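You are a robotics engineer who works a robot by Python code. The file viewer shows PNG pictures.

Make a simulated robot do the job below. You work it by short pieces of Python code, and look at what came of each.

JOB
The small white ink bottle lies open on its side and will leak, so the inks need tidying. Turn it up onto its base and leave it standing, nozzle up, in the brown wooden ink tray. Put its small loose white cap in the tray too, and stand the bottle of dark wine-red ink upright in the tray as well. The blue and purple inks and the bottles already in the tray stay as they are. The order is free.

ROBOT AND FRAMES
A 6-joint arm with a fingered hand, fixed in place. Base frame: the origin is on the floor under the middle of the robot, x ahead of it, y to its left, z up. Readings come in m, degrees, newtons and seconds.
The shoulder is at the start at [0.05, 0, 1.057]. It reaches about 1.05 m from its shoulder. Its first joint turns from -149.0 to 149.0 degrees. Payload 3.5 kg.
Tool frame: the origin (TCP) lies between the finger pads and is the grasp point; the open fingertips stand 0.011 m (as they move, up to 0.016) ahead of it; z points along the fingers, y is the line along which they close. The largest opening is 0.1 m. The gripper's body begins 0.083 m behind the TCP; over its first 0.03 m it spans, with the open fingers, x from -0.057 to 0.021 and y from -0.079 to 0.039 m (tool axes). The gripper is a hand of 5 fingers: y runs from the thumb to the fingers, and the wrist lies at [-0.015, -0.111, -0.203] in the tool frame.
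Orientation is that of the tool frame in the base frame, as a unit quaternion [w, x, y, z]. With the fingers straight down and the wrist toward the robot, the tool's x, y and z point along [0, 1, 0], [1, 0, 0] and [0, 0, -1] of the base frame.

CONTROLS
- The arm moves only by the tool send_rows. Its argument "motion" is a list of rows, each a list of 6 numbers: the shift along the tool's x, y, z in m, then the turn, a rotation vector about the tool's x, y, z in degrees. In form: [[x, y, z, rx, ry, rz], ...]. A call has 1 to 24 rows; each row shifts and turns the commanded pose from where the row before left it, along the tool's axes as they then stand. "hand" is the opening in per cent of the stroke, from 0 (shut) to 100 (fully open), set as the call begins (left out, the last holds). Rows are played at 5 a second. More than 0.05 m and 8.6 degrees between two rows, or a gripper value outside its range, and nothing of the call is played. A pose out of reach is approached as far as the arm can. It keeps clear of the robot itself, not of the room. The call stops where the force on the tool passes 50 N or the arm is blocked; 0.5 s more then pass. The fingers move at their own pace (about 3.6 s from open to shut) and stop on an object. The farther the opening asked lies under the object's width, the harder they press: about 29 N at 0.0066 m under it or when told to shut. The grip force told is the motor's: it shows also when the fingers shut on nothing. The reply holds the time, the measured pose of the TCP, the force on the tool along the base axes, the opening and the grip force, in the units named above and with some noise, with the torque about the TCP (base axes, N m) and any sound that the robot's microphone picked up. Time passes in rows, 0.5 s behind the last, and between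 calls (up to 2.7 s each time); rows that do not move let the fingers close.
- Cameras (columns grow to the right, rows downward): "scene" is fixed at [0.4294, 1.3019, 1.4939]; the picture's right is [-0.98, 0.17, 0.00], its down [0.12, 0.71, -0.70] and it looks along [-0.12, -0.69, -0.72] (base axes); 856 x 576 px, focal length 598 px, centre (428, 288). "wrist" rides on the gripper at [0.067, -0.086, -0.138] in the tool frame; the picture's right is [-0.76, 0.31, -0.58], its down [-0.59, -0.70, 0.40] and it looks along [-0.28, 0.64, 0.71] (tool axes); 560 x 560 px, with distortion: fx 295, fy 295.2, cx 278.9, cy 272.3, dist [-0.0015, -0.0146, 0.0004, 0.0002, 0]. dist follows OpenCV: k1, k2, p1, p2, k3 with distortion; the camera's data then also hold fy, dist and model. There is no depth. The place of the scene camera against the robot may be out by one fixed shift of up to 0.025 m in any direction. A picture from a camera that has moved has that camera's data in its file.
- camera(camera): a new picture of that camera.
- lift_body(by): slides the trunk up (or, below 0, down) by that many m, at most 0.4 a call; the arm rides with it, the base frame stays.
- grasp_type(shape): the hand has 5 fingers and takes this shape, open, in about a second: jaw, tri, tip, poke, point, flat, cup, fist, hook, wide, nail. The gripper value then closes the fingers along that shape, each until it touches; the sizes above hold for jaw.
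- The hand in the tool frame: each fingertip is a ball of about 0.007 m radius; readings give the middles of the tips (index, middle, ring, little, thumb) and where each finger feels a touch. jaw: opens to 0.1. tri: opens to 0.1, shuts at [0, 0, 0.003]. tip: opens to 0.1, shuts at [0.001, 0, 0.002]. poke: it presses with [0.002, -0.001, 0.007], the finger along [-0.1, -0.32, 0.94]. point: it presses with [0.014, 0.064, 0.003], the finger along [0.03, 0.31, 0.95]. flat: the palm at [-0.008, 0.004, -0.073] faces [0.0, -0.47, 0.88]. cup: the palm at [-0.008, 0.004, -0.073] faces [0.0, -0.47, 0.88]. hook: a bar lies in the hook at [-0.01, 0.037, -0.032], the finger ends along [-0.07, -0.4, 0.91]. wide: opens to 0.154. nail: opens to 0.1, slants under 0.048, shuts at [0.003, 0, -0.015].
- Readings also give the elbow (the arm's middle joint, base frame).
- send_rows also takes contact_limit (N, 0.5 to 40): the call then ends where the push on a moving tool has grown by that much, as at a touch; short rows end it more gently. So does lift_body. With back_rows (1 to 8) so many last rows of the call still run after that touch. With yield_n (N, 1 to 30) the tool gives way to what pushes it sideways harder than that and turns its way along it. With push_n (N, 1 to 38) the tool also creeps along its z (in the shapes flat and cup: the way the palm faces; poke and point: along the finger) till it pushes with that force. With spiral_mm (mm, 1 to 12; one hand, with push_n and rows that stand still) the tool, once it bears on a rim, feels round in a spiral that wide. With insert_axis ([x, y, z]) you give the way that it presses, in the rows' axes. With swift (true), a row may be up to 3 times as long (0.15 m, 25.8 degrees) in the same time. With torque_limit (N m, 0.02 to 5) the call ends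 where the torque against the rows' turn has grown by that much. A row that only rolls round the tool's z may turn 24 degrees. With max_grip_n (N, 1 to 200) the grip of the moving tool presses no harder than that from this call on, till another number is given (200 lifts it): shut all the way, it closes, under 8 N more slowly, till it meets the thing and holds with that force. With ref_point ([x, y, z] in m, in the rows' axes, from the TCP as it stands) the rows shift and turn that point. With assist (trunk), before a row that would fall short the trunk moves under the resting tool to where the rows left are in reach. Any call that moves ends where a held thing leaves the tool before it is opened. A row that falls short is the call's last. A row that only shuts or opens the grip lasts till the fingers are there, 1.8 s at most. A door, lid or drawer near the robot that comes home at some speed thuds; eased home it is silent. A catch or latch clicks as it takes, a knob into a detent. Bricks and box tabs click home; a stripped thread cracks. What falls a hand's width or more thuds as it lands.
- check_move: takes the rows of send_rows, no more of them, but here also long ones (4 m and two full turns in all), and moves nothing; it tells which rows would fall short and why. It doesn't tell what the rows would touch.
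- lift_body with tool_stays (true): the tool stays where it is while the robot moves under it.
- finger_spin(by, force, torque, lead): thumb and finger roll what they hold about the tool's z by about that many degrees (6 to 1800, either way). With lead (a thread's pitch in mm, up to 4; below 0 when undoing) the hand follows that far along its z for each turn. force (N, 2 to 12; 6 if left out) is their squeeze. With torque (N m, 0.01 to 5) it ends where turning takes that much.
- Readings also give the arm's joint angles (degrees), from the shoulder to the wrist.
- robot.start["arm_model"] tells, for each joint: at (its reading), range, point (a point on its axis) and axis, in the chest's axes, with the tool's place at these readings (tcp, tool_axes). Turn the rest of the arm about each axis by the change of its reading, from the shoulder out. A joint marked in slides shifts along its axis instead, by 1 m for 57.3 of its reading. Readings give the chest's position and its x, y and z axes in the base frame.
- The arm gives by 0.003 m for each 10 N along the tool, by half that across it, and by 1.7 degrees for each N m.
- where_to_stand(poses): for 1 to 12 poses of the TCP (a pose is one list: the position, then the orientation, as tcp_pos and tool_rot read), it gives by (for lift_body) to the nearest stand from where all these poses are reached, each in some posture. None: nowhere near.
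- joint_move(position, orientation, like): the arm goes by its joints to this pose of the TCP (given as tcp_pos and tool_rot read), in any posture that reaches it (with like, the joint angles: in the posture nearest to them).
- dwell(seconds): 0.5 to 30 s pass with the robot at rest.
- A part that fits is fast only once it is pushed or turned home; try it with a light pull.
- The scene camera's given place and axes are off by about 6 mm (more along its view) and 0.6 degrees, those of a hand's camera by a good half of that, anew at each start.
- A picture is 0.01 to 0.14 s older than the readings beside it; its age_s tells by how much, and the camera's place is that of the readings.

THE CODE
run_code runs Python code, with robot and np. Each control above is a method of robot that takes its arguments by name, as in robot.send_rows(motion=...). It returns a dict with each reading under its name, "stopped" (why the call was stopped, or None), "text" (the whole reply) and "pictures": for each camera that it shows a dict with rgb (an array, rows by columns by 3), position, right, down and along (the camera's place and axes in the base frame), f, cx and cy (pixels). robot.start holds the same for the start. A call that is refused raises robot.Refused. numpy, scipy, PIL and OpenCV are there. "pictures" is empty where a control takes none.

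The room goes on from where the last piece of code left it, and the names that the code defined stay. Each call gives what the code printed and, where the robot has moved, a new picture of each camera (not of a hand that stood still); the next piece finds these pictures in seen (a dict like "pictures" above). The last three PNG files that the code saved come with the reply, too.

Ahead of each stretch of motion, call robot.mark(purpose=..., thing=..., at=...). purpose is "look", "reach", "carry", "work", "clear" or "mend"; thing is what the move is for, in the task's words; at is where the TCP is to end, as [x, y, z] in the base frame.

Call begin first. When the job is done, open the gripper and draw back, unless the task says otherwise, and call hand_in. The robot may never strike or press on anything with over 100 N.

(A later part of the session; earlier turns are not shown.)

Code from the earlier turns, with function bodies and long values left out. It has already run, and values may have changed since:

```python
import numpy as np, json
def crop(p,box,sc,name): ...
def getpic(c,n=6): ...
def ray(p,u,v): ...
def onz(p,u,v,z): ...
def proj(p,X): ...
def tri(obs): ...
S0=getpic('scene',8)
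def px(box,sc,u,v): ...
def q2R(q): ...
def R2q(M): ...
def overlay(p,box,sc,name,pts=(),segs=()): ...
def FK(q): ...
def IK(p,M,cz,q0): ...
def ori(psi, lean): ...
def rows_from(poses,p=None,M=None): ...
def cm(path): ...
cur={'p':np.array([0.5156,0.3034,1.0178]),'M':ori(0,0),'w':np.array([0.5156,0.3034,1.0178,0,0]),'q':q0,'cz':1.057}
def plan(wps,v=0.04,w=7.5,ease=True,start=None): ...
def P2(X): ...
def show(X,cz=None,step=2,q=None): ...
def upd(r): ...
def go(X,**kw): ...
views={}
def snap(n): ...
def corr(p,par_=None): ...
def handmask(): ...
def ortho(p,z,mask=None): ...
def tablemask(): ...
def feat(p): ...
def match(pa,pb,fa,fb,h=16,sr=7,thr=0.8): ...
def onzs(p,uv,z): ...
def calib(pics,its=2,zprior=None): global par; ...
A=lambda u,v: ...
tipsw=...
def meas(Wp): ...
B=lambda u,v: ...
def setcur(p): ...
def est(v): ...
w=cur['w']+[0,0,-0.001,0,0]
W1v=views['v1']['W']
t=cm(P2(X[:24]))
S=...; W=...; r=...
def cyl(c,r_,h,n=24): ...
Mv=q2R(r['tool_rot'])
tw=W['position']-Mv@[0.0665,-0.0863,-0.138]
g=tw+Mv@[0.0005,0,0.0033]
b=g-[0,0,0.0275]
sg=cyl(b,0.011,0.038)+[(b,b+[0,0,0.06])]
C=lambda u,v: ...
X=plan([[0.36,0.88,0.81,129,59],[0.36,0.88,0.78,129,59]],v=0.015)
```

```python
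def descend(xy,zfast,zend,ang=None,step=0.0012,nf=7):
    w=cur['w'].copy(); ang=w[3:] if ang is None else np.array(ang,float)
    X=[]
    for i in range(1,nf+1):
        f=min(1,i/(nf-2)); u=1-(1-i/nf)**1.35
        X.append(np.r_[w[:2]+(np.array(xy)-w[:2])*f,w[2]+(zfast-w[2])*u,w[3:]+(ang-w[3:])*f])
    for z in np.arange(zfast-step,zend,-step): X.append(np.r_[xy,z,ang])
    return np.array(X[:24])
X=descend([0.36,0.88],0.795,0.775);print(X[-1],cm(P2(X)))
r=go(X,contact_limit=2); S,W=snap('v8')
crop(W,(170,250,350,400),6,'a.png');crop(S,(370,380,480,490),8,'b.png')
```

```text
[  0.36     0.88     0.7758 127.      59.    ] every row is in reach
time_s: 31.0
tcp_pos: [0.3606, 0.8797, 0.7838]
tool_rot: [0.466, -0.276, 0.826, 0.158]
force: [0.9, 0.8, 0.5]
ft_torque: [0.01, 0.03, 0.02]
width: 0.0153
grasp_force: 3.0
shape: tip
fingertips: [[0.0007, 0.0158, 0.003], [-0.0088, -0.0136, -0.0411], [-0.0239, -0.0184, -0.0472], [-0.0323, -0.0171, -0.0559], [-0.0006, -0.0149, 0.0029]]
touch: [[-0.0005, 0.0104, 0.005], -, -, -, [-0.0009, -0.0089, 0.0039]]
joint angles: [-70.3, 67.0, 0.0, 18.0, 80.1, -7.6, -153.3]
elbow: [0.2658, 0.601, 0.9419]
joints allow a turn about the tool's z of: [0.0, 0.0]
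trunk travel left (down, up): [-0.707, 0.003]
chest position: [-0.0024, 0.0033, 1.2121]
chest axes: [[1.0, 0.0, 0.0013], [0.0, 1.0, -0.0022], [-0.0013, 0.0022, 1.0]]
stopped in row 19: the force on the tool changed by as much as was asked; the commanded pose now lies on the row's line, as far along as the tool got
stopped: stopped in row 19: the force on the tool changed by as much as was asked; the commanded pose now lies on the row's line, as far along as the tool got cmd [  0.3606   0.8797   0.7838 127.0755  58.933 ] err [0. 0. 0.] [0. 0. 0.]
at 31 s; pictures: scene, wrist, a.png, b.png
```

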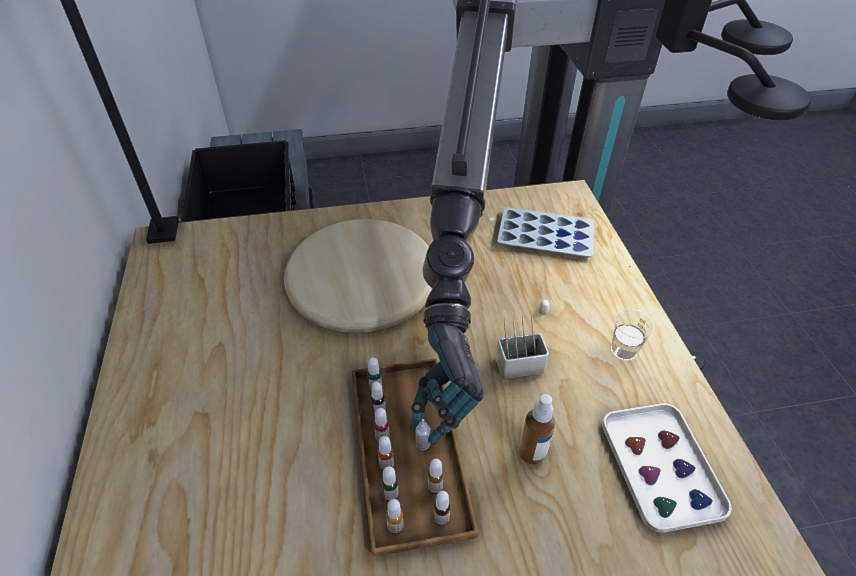

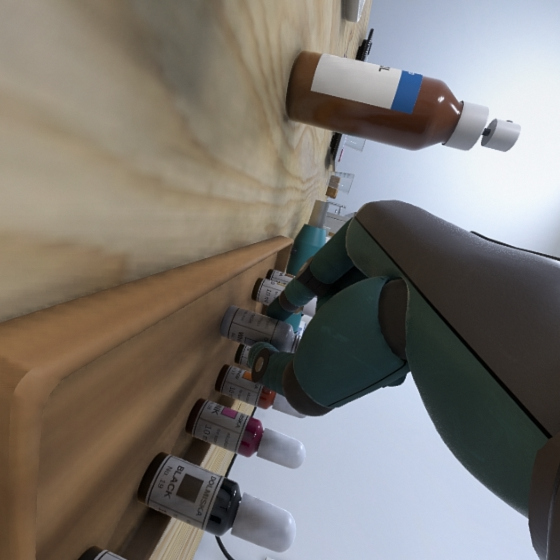

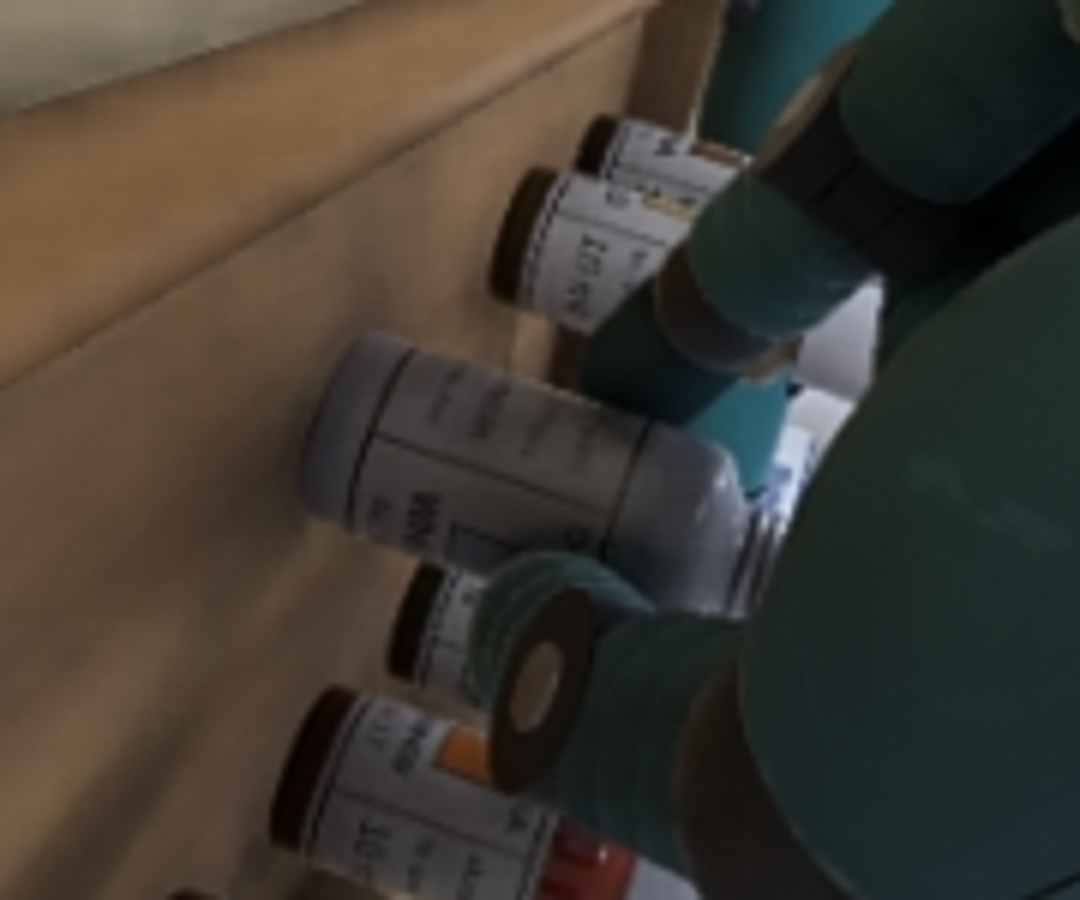

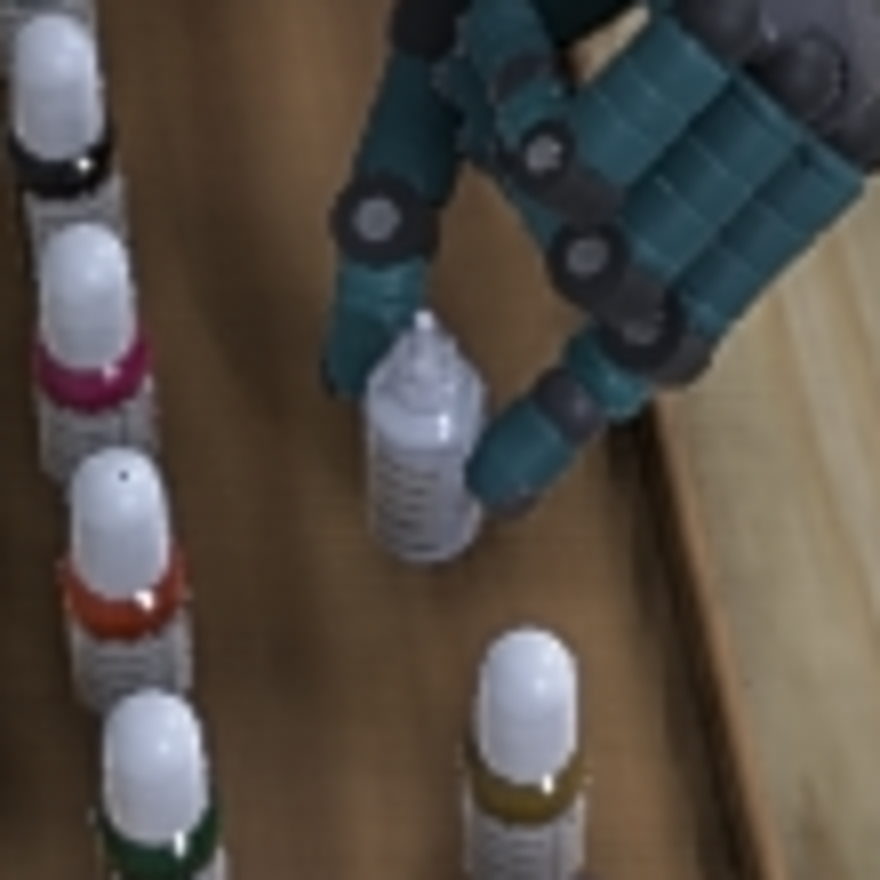

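```python
print('cap top',tri([(S0,544.7,302.5),(W1v,65.5,231)]))
robot.mark(purpose='clear',thing='small white ink bottle',at=[0.333,0.86,0.82])
r=go(np.array([cur['w']]*3),hand=40)
if r['width']>0.034:
    X=plan([[0.335,0.861,0.815,126,57],[0.30,0.80,0.89,115,42],[0.21,0.68,0.885,95,22],[0.140,0.660,0.835,80,10]],v=0.035);show(X,step=3)
    t=cm(P2(X));print(t)
    if t.startswith('every'):
        robot.mark(purpose='reach',thing='small loose white cap',at=[0.123,0.675,0.768])
        r=go(X,hand=34); S,W=snap('v9')
        crop(W,(170,250,350,400),6,'a.png');crop(S,(370,380,480,490),8,'b.png');overlay(S,(510,245,580,325),12,'c.png',tipsw(r))
```

```text
cap top (array([0.1229, 0.6725, 0.7677]), [np.float64(0.0009102585170309309), np.float64(0.0009102585170309102)])
time_s: 32.0
tcp_pos: [0.3605, 0.8798, 0.7837]
tool_rot: [0.466, -0.276, 0.826, 0.158]
force: [-0.2, -0.4, 0.3]
mean force: [-0.06, -0.04, 0.18]
ft_torque: [0.0, 0.02, -0.02]
width: 0.0233
grasp_force: 0.1
shape: tip
fingertips: [[0.0003, 0.0206, 0.0035], [-0.009, -0.0136, -0.0405], [-0.024, -0.0177, -0.0472], [-0.0329, -0.0172, -0.0552], [-0.0006, -0.0205, 0.0035]]
joint angles: [-70.3, 67.0, 0.0, 18.0, 80.1, -7.6, -153.3]
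elbow: [0.2658, 0.601, 0.9419]
joints allow a turn about the tool's z of: [0.0, 0.0]
trunk travel left (down, up): [-0.707, 0.003]
chest position: [-0.0024, 0.0034, 1.2121]
chest axes: [[1.0, 0.0, 0.0013], [0.0, 1.0, -0.0023], [-0.0013, 0.0023, 1.0]]
stopped: None cmd [  0.3606   0.8797   0.7838 127.0755  58.933 ] err [-0.0001  0.0001 -0.0001] [-0.1118  0.      0.1856]
at 32 s; pictures: scene, wrist
```

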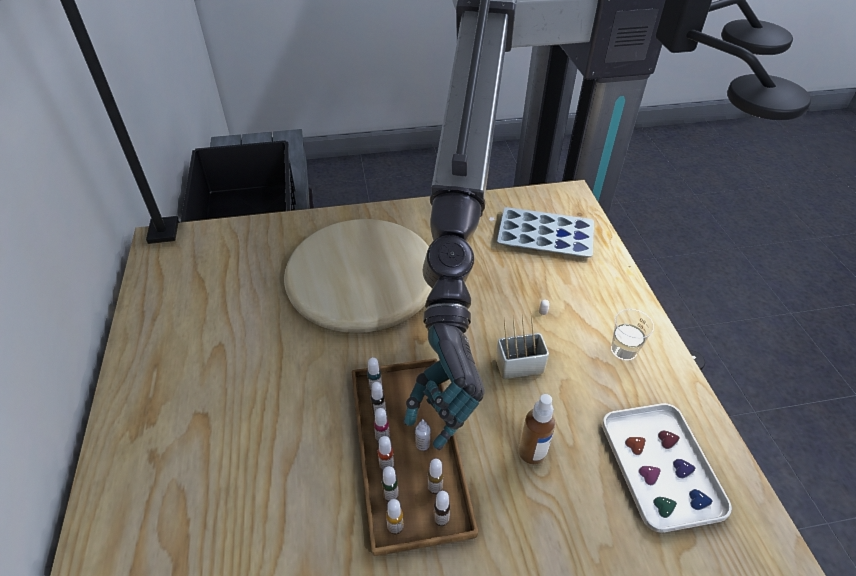

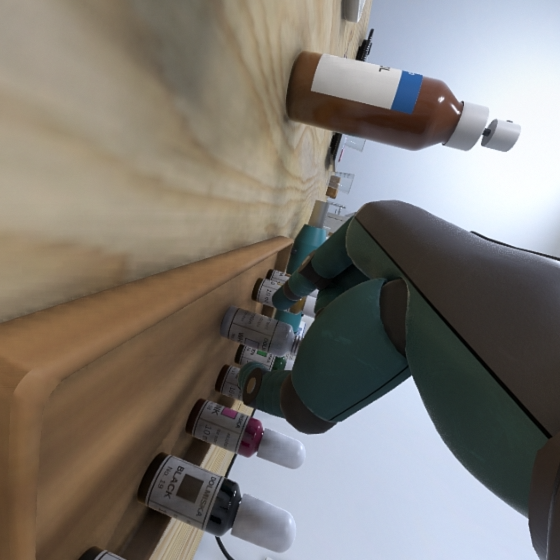

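```python
X=plan([[0.335,0.861,0.815,126,57],[0.30,0.80,0.89,115,42],[0.21,0.68,0.885,95,22],[0.138,0.660,0.825,80,10]],v=0.035);show(X,step=2)
t=cm(P2(X));print(t)
if t.startswith('every'):
    robot.mark(purpose='reach',thing='small loose white cap',at=[0.123,0.673,0.766])
    r=go(X); S,W=snap('v9')
    crop(W,(170,250,350,400),6,'a.png');crop(S,(370,380,480,490),8,'b.png');overlay(S,(510,245,580,325),12,'c.png',tipsw(r))
```

```text
0 [  0.352   0.875   0.793 126.949  58.616] [ -71.   67.    0.   18.   71.   -7. -144.] wrist [0.287 0.687 0.911] cam [0.282 0.714 0.808]
2 [  0.325   0.847   0.838 124.217  54.271] [-73.  71.   0.  15.  24.  -9. -92.] wrist [0.258 0.668 0.969] cam [0.248 0.691 0.864]
4 [  0.306   0.81    0.887 116.778  44.178] [-74.  76.   0.  13.   0. -21. -58.] wrist [0.239 0.652 1.043] cam [0.216 0.668 0.94 ]
6 [  0.273   0.754   0.889 108.347  34.668] [-76.  77.   0.  10.  -7. -28. -40.] wrist [0.21  0.616 1.065] cam [0.173 0.63  0.965]
8 [  0.234   0.7     0.887 100.133  26.658] [-78.  77.   0.   7. -11. -33. -25.] wrist [0.177 0.577 1.075] cam [0.129 0.593 0.98 ]
10 [ 0.184  0.669  0.872 89.539 17.361] [-81.  76.   0.   6. -14. -37.  -6.] wrist [0.137 0.558 1.07 ] cam [0.078 0.584 0.984]
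12 [ 0.146  0.66   0.833 81.554 11.152] [-84.  72.   0.   6. -18. -37.  10.] wrist [0.105 0.554 1.035] cam [0.042 0.589 0.956]
13 [ 0.138  0.66   0.825 80.    10.   ] [-85.  72.   0.   6. -19. -36.  13.] wrist [0.099 0.554 1.028] cam [0.034 0.591 0.949]
every row is in reach
time_s: 37.7
tcp_pos: [0.1371, 0.659, 0.8237]
tool_rot: [0.09, 0.089, 0.992, -0.01]
force: [0.3, 0.9, -0.4]
ft_torque: [-0.01, -0.02, 0.01]
width: 0.033
grasp_force: 0.0
shape: tip
fingertips: [[0.0003, 0.0265, 0.0042], [-0.0091, -0.0121, -0.0313], [-0.0229, -0.0174, -0.0412], [-0.0331, -0.0159, -0.0495], [-0.0006, -0.0282, 0.0035]]
joint angles: [-85.1, 71.7, 0.0, 6.0, -19.4, -36.7, 13.8]
elbow: [0.0892, 0.46, 1.0623]
joints allow a turn about the tool's z of: [160.0, -180.0]
trunk travel left (down, up): [-0.707, 0.003]
chest position: [-0.0029, 0.003, 1.2121]
chest axes: [[1.0, 0.0, 0.0018], [0.0, 1.0, -0.002], [-0.0018, 0.002, 1.0]]
stopped: None cmd [ 0.138  0.66   0.825 80.    10.   ] err [-0.0009 -0.001  -0.0013] [ 0.2638 -0.3872  0.2303]
at 42 s; pictures: scene, wrist, a.png, b.png, c.png
```

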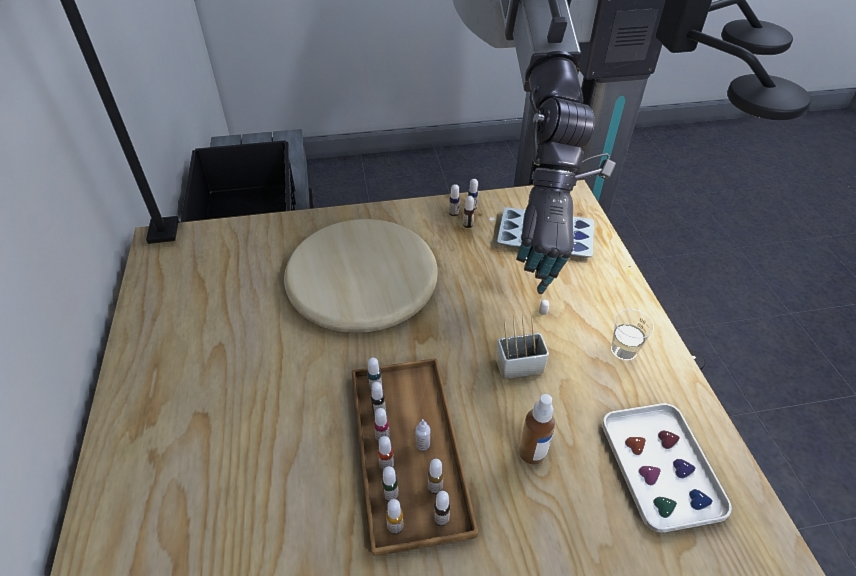

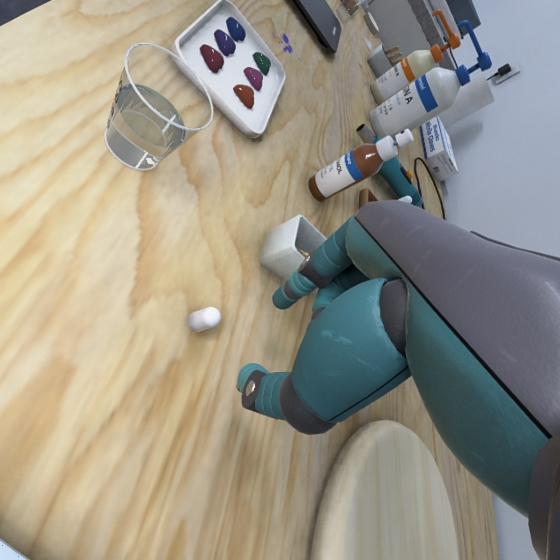

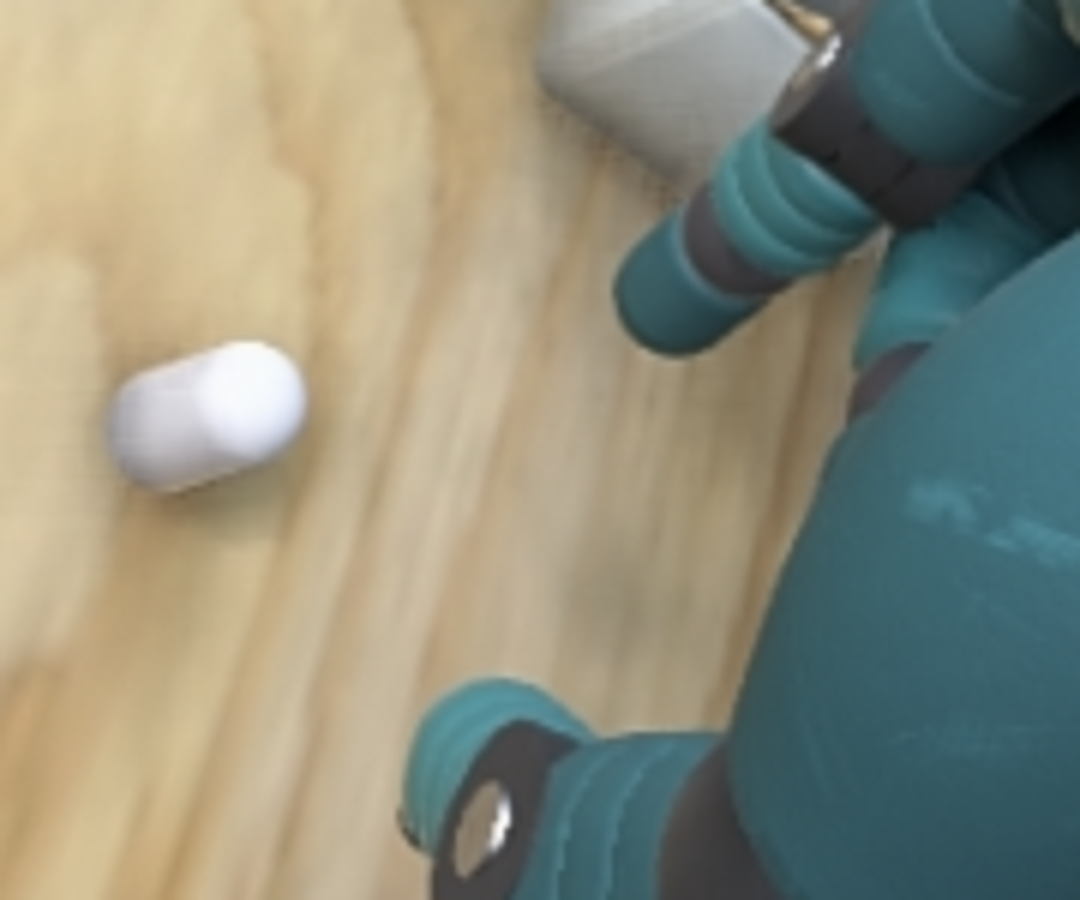

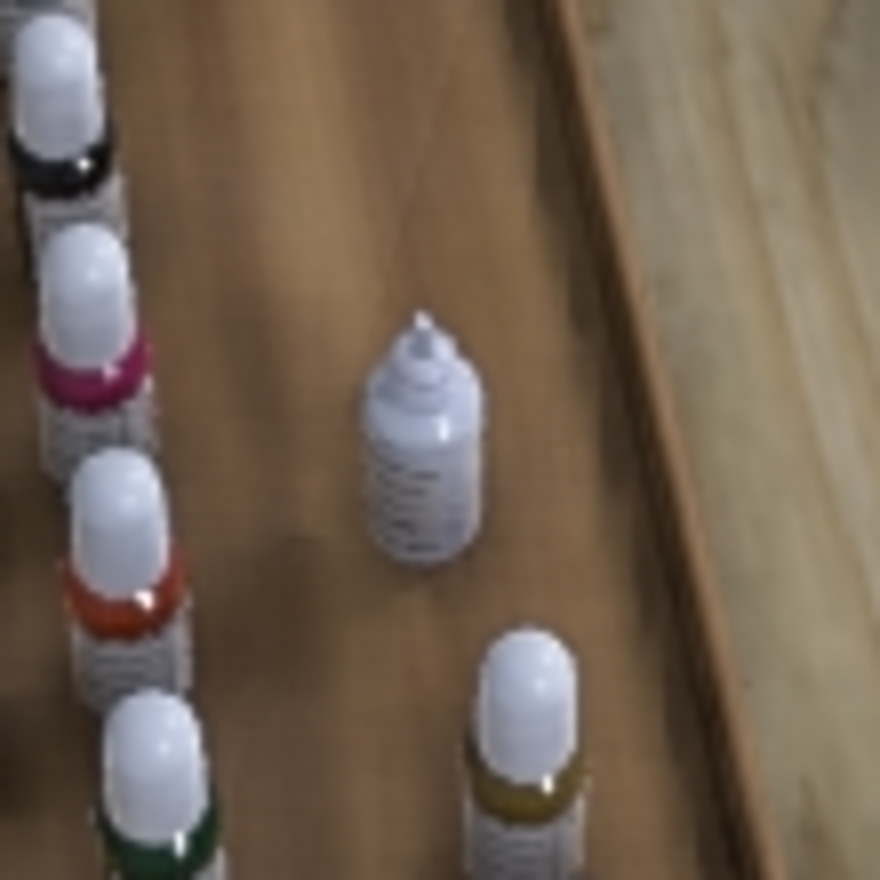

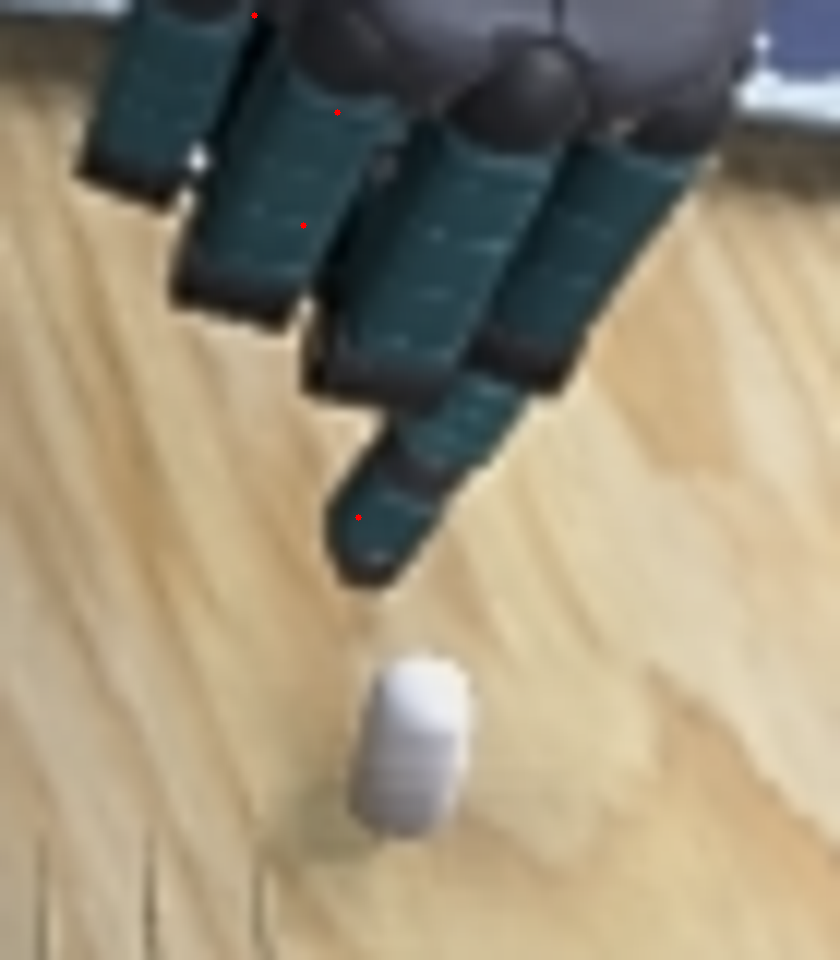

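```python
B=lambda u,v:px((170,250),6,u,v);C=lambda u,v:px((510,245),12,u,v)
print('dome',tri([(W,*B(250,398)),(S,*C(422,700))]),'base',tri([(W,*B(163,433)),(S,*C(400,798))]))
print(onz(W,*B(163,433),0.75),onz(S,*C(400,798),0.75),np.linalg.norm(onz(W,*B(228,345),0.769)-onz(W,*B(272,455),0.769)))
offs=[]
for n,v in views.items():
    Mv=q2R(v['r']['tool_rot']);offs.append(Mv.T@(v['W']['position']-np.array(v['r']['tcp_pos'])))
print(np.mean(offs,0),np.std(offs,0))
Cw=np.mean([q2R(views[n]['r']['tool_rot']).T@np.stack([views[n]['W'][k] for k in('right','down','along')],1) for n in views],0)
Wt=dict(W);Wt['position']=np.array([0.067,-0.086,-0.138]);Wt['right'],Wt['down'],Wt['along']=Cw.T
print(proj(Wt,np.array(r['fingertips'])[[0,4]]),B(675,293),proj(Wt,[0,0,0.0033]))
print(W['position']-q2R(r['tool_rot'])@Wt['position'])
```

```text
dome (array([0.1234, 0.6746, 0.7698]), [np.float64(0.00034623154731372924), np.float64(0.00034623154731369714)]) base (array([0.1237, 0.6743, 0.7495]), [np.float64(0.0005494762852843115), np.float64(0.0005494762852842308)])
[0.124  0.6738 0.75  ] [0.1235 0.675  0.75  ] 0.013966127700755162
[ 0.0659 -0.0863 -0.1377] [0.0013 0.0008 0.0008]
[[283.4515 298.1184]
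 [254.9542 376.6383]] (282.0, 298.3333333333333) [[271.4287 331.8545]]
[0.1383 0.6606 0.8238]
at 42 s; pictures: none, as the robot has not moved
```

```python
M=ori(80,10);T=np.array([0.1238,0.6742,0.7635])-M@[0,-0.0005,0.0033]-np.array([-0.0003,-0.0002,-0.0013]);print(T)
X=plan([[T[0]+0.001,T[1]-0.001,0.795,80,10],[*T,80,10]],v=0.015);print(len(X),cm(P2(X)))
r=go(X,hand=30); S,W=snap('v10')
def pinchview(W,name,r_=0.007):
    Wt['rgb']=W['rgb'];M=cur['M'];up=M.T@[0,0,1.];g=np.array([0,-0.0003,0.0033]);ft=np.array(cur['r']['fingertips'])
    overlay(Wt,(215,270,335,400),8,name,[g,ft[0],ft[4]],[(g-0.0135*up,g+0.006*up),(ft[0],ft[4])])
pinchview(W,'a.png');overlay(S,(510,260,580,335),12,'c.png',tipsw(r))
```

```text
[0.1236 0.675  0.768 ]
7 every row is in reach
time_s: 46.2
tcp_pos: [0.1229, 0.675, 0.7668]
tool_rot: [0.091, 0.088, 0.992, -0.01]
force: [0.1, 0.8, 0.4]
ft_torque: [0.02, -0.02, 0.0]
width: 0.0268
grasp_force: 0.0
shape: tip
fingertips: [[0.0004, 0.0217, 0.0038], [-0.0086, -0.0119, -0.0327], [-0.0238, -0.0166, -0.0404], [-0.0331, -0.0159, -0.0495], [-0.0003, -0.0237, 0.0028]]
joint angles: [-86.7, 67.1, 0.0, 7.9, -23.1, -33.0, 19.0]
elbow: [0.0777, 0.4766, 1.0089]
joints allow a turn about the tool's z of: [70.0, -150.0]
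trunk travel left (down, up): [-0.707, 0.003]
chest position: [-0.0022, 0.0021, 1.2114]
chest axes: [[1.0, 0.0, 0.0018], [0.0, 1.0, -0.002], [-0.0018, 0.002, 1.0]]
stopped: None cmd [ 0.1236  0.675   0.768  80.     10.    ] err [-0.0007  0.     -0.0012] [ 0.2439 -0.5018  0.1175]
at 46 s; pictures: scene, wrist, a.png, c.png
```

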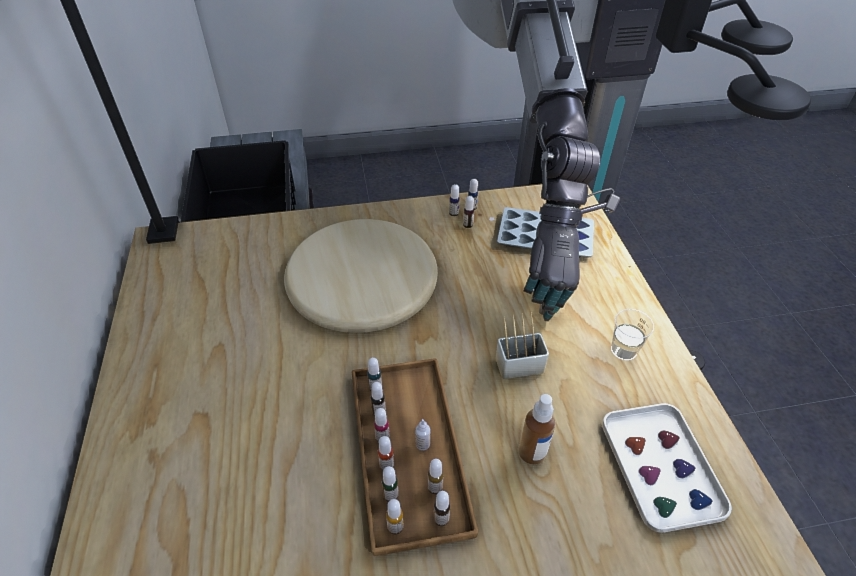

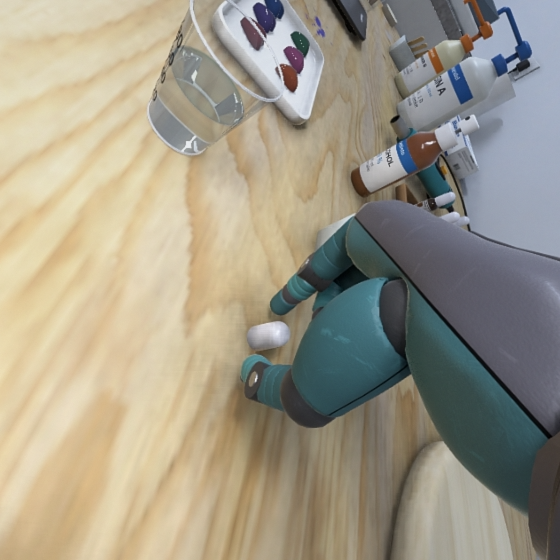

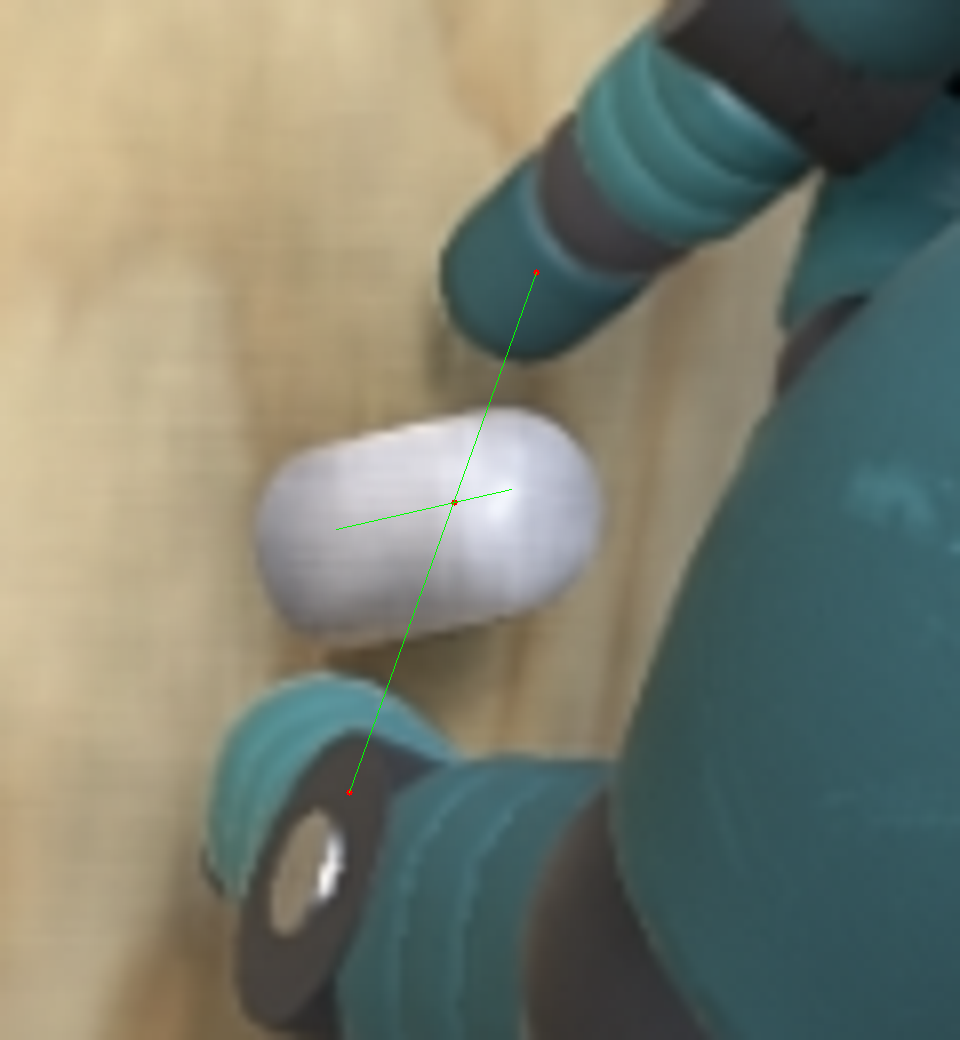

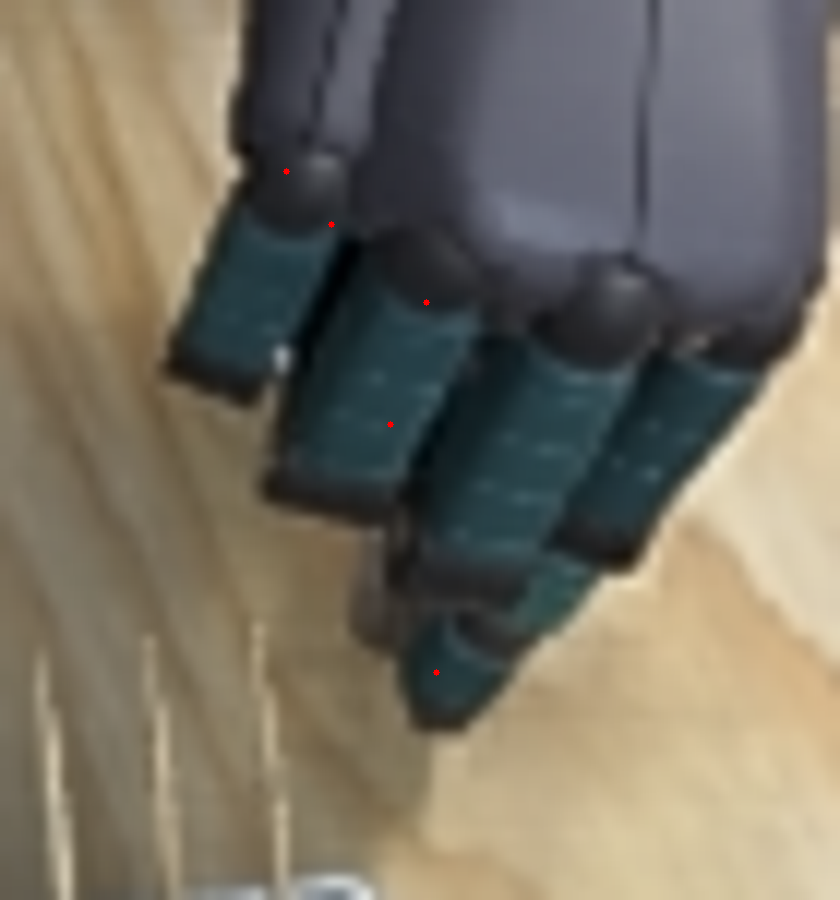

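```python
r=go(np.array([cur['w']]*5),hand=0,max_grip_n=5)
print(r.get('touch'))
ft=np.array(r['fingertips']);gap=ft[0,1]-ft[4,1]
S,W=snap('v11');pinchview(W,'a.png')
if 0.022<gap<0.031 and r['grasp_force']>3:
    X=plan([[0.126,0.675,0.80,81,10],[0.25,0.69,0.855,97,10],[0.345,0.785,0.835,110,10],[0.35,0.797,0.80,110,10]],v=0.035);show(X)
    t=cm(P2(X));print(t)
    if t.startswith('every'):
        robot.mark(purpose='carry',thing='small loose white cap',at=[0.35,0.797,0.772])
        r=go(X);S,W=snap('v12');pinchview(W,'b.png');crop(S,(350,300,480,460),6,'c.png')
```

```text
time_s: 48.6
tcp_pos: [0.1229, 0.675, 0.767]
tool_rot: [0.09, 0.088, 0.992, -0.01]
force: [0.3, 0.4, -0.3]
mean force: [-0.04, -0.03, -0.08]
ft_torque: [0.04, 0.01, 0.01]
width: 0.0181
grasp_force: 2.6
shape: tip
fingertips: [[0.0011, 0.0151, 0.0034], [-0.0085, -0.0139, -0.0407], [-0.0232, -0.0182, -0.0482], [-0.0325, -0.0169, -0.0547], [-0.0002, -0.0105, 0.0023]]
touch: [[-0.001, 0.0096, 0.0037], -, -, -, [-0.0004, -0.0043, 0.0029]]
joint angles: [-86.6, 67.1, 0.0, 7.9, -23.1, -33.0, 18.9]
elbow: [0.0795, 0.4757, 1.0107]
joints allow a turn about the tool's z of: [70.0, -150.0]
trunk travel left (down, up): [-0.707, 0.003]
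chest position: [-0.0022, 0.0021, 1.2114]
chest axes: [[1.0, 0.0, 0.0018], [0.0, 1.0, -0.002], [-0.0018, 0.002, 1.0]]
stopped: None cmd [ 0.1236  0.675   0.768  80.     10.    ] err [-0.0007  0.     -0.001 ] [ 0.2538 -0.3881  0.1166]
[[-0.001, 0.0096, 0.0037], None, None, None, [-0.0004, -0.0043, 0.0029]]
at 49 s; pictures: scene, wrist, a.png
```

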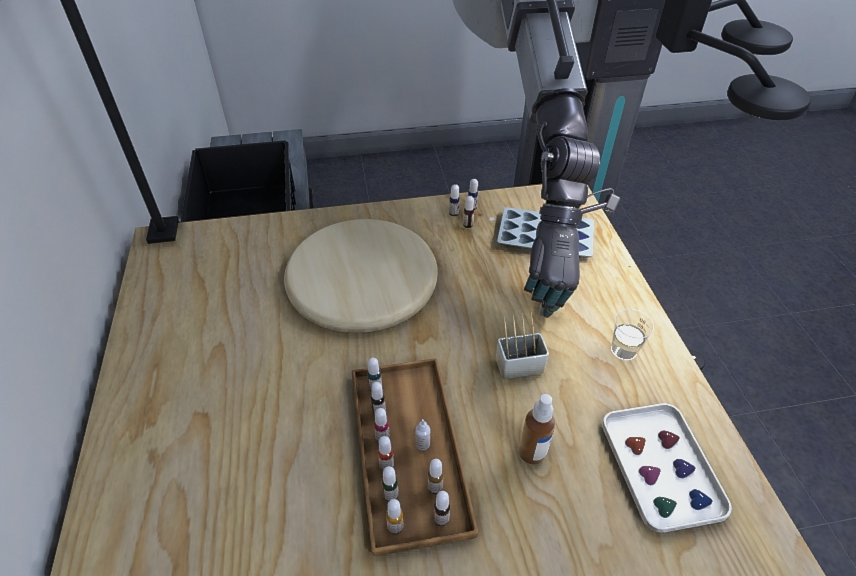

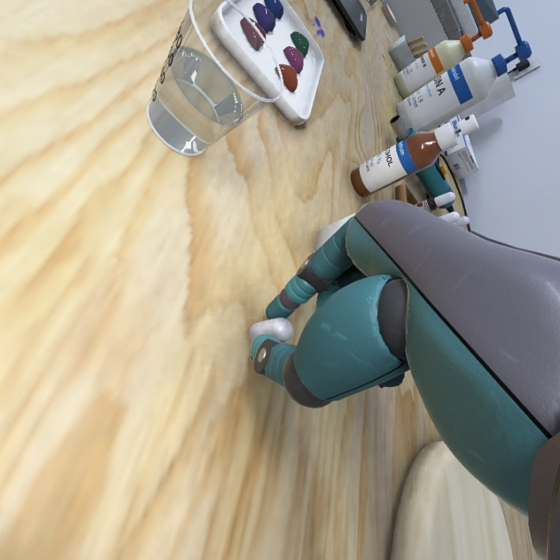

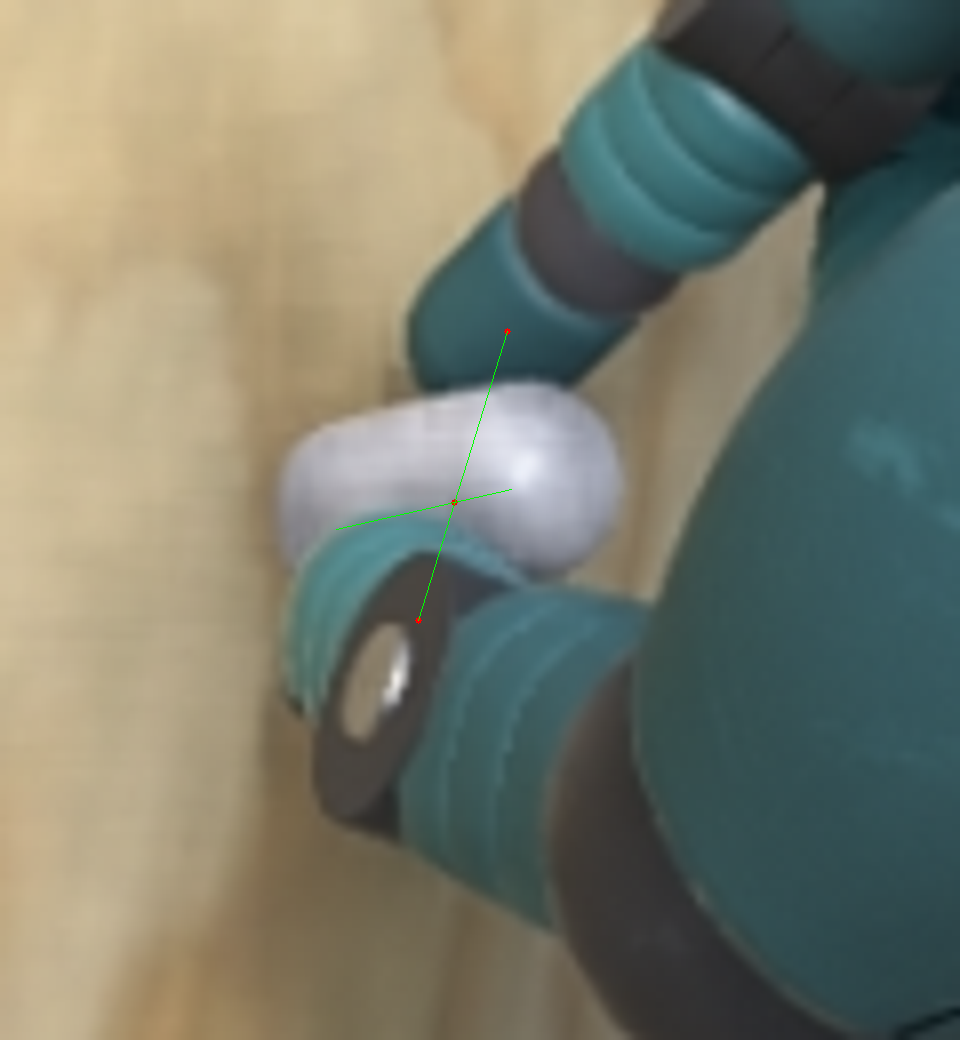

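```python
X=plan([[0.126,0.675,0.80,81,10],[0.25,0.69,0.855,97,10],[0.342,0.783,0.835,110,10],[0.35,0.795,0.80,110,10]],v=0.035);show(X)
t=cm(P2(X));print(t)
if t.startswith('every'):
    robot.mark(purpose='carry',thing='small loose white cap',at=[0.35,0.795,0.772])
    r=go(X);S,W=snap('v12');pinchview(W,'b.png');crop(S,(350,300,480,460),6,'c.png')
```

```text
0 [ 0.124  0.675  0.782 80.264 10.   ] [-87.  68.   0.   8. -22. -34.  17.] wrist [0.085 0.569 0.984] cam [0.021 0.605 0.906]
2 [ 0.156  0.677  0.829 85.396 10.   ] [-82.  73.   0.   7. -11. -35.   0.] wrist [0.127 0.568 1.031] cam [0.059 0.599 0.953]
4 [ 0.22   0.685  0.851 93.165 10.   ] [-75.  75.   0.   8.   5. -37. -25.] wrist [0.205 0.573 1.054] cam [0.135 0.594 0.975]
6 [  0.281   0.709   0.853 101.681  10.   ] [-69.  76.   0.  10.  19. -41. -46.] wrist [0.284 0.596 1.056] cam [0.211 0.607 0.978]
8 [  0.326   0.76    0.844 108.445  10.   ] [-66.  77.   0.  14.  25. -45. -59.] wrist [0.341 0.648 1.047] cam [0.267 0.65  0.968]
10 [  0.349   0.793   0.811 110.     10.   ] [-65.  75.   0.  17.  27. -45. -63.] wrist [0.367 0.681 1.014] cam [0.294 0.681 0.935]
11 [  0.35    0.795   0.8   110.     10.   ] [-65.  74.   0.  17.  28. -44. -63.] wrist [0.369 0.684 1.003] cam [0.295 0.683 0.924]
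every row is in reach
time_s: 51.5
tcp_pos: [0.3497, 0.7963, 0.7995]
tool_rot: [0.087, -0.172, 0.981, 0.012]
force: [0.2, 0.0, 0.0]
ft_torque: [0.01, 0.04, 0.02]
width: 0.0089
grasp_force: 5.5
shape: tip
fingertips: [[0.0004, 0.0141, 0.0034], [-0.0093, -0.0156, -0.0446], [-0.0229, -0.0186, -0.0531], [-0.0317, -0.0176, -0.0602], [-0.0002, -0.0105, 0.0023]]
touch: [[-0.0007, 0.0096, 0.0036], -, -, -, [-0.001, -0.0039, 0.0035]]
joint angles: [-65.0, 74.6, 0.0, 17.2, 27.5, -44.5, -63.0]
elbow: [0.3297, 0.5943, 1.0289]
joints allow a turn about the tool's z of: [110.0, -20.0]
trunk travel left (down, up): [-0.707, 0.003]
chest position: [-0.0011, 0.0048, 1.2114]
chest axes: [[1.0, 0.0, 0.0012], [0.0, 1.0, -0.0023], [-0.0012, 0.0023, 1.0]]
stopped: None cmd [  0.35    0.795   0.8   110.     10.   ] err [-0.0003  0.0013 -0.0005] [ 0.3852 -0.0715  0.077 ]
at 51 s; pictures: scene, wrist, b.png, c.png
```

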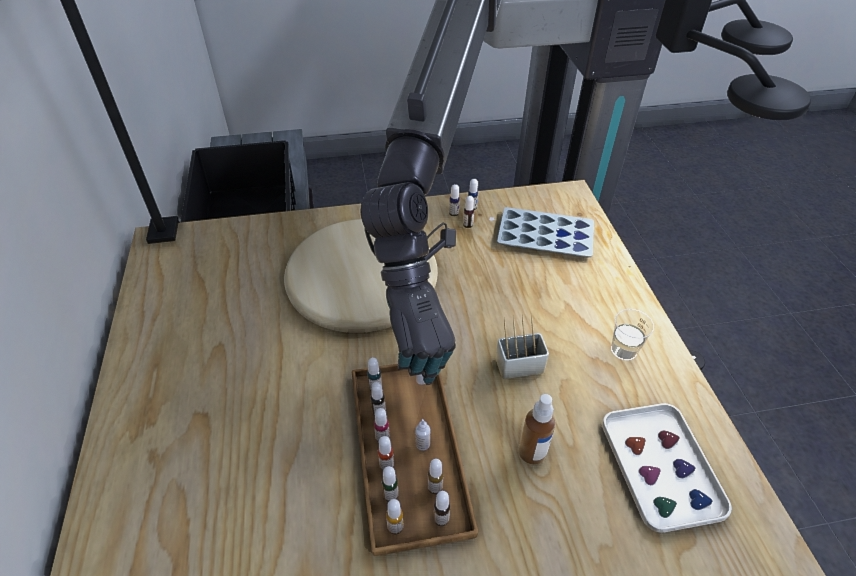

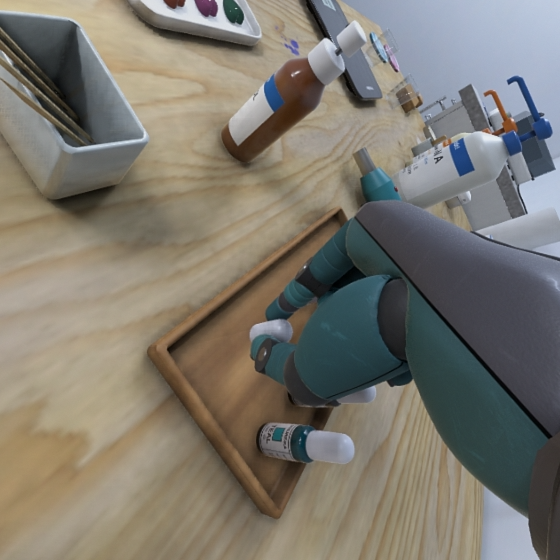

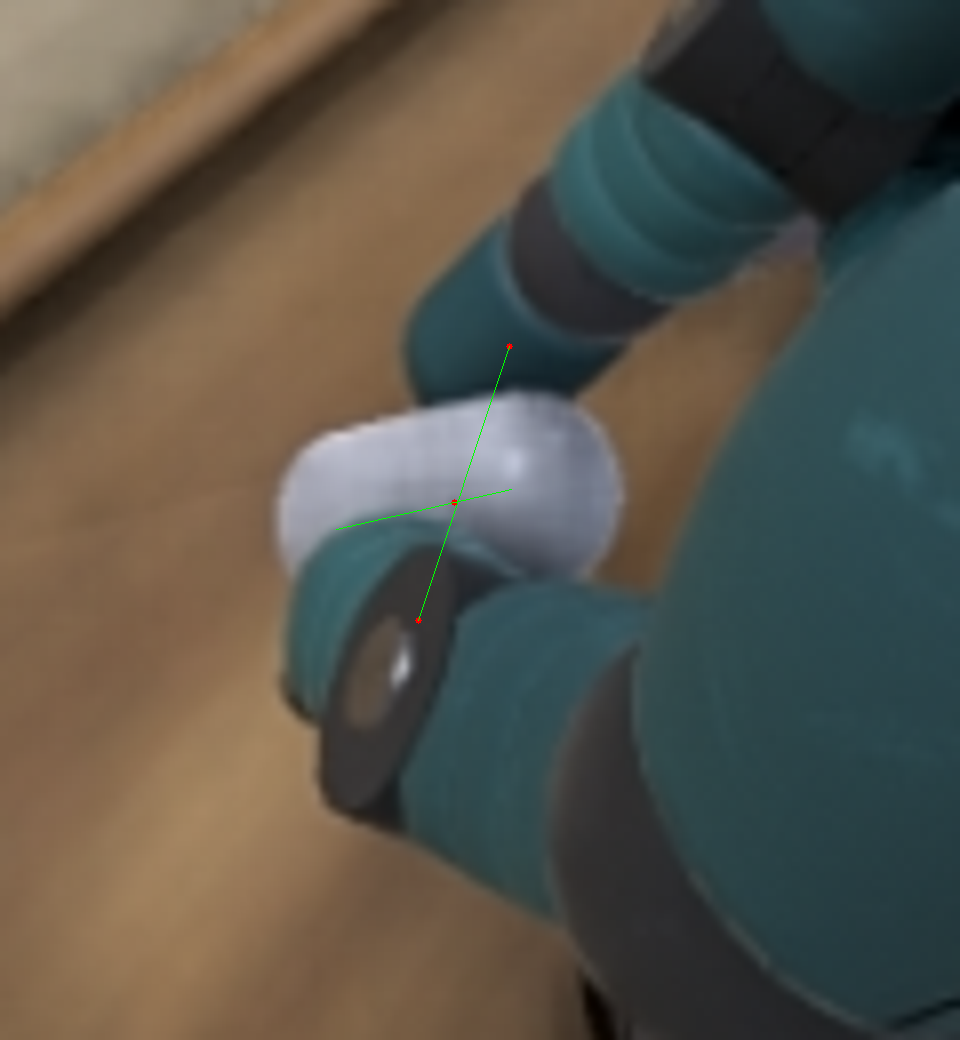

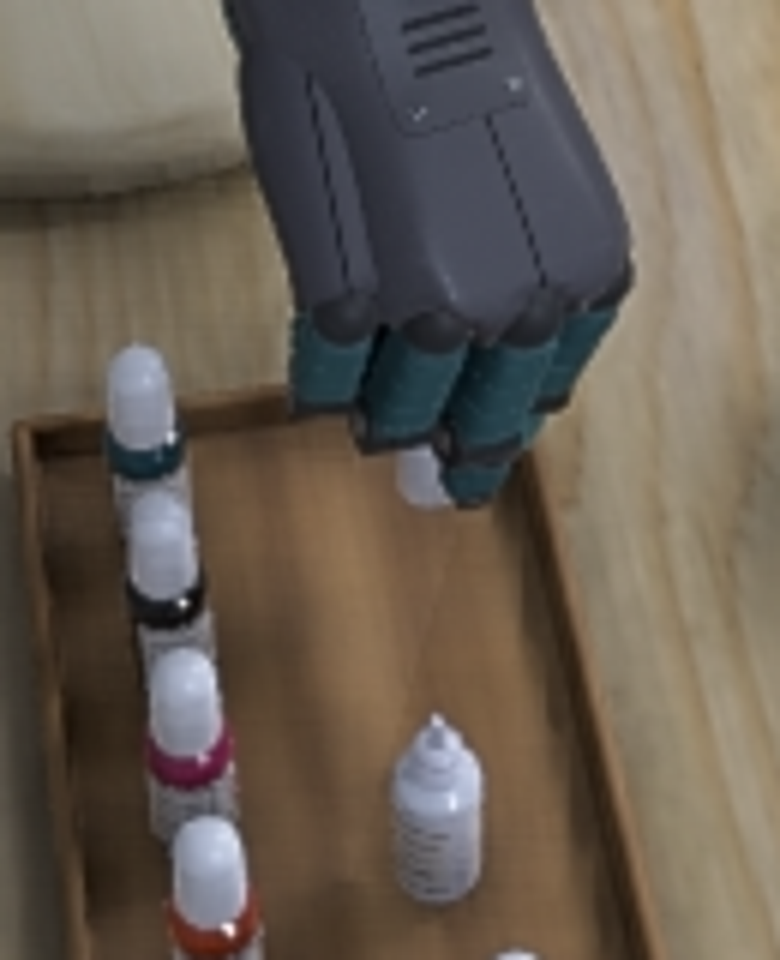

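```python
X=descend([0.35,0.793],0.778,0.765,nf=5,step=0.001);print(X[-1],cm(P2(X)))
r=go(X,contact_limit=1.8); S,W=snap('v13');pinchview(W,'b.png')
```

```text
[  0.35    0.793   0.765 110.     10.   ] every row is in reach
time_s: 54.8
tcp_pos: [0.3497, 0.7935, 0.7703]
tool_rot: [0.087, -0.172, 0.981, 0.012]
force: [0.1, 0.0, 1.0]
ft_torque: [0.02, 0.02, -0.01]
width: 0.0087
grasp_force: 4.7
shape: tip
fingertips: [[0.0004, 0.0141, 0.0034], [-0.0093, -0.0156, -0.0446], [-0.0229, -0.0186, -0.0531], [-0.0317, -0.0176, -0.0602], [-0.0002, -0.0105, 0.0023]]
touch: [[-0.001, 0.0095, 0.0045], -, -, -, [-0.0012, -0.0043, 0.0028]]
joint angles: [-65.0, 72.5, 0.0, 17.6, 28.5, -42.7, -64.4]
elbow: [0.3304, 0.5958, 1.0059]
joints allow a turn about the tool's z of: [100.0, -10.0]
trunk travel left (down, up): [-0.707, 0.003]
chest position: [-0.0012, 0.0046, 1.2114]
chest axes: [[1.0, 0.0, 0.0012], [0.0, 1.0, -0.0021], [-0.0012, 0.0021, 1.0]]
stopped in row 14: the force on the tool changed by as much as was asked; the commanded pose now lies on the row's line, as far along as the tool got
stopped: stopped in row 14: the force on the tool changed by as much as was asked; the commanded pose now lies on the row's line, as far along as the tool got cmd [  0.3497   0.7935   0.7703 109.8571  10.072 ] err [0. 0. 0.] [0. 0. 0.]
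at 55 s; pictures: scene, wrist, b.png
```

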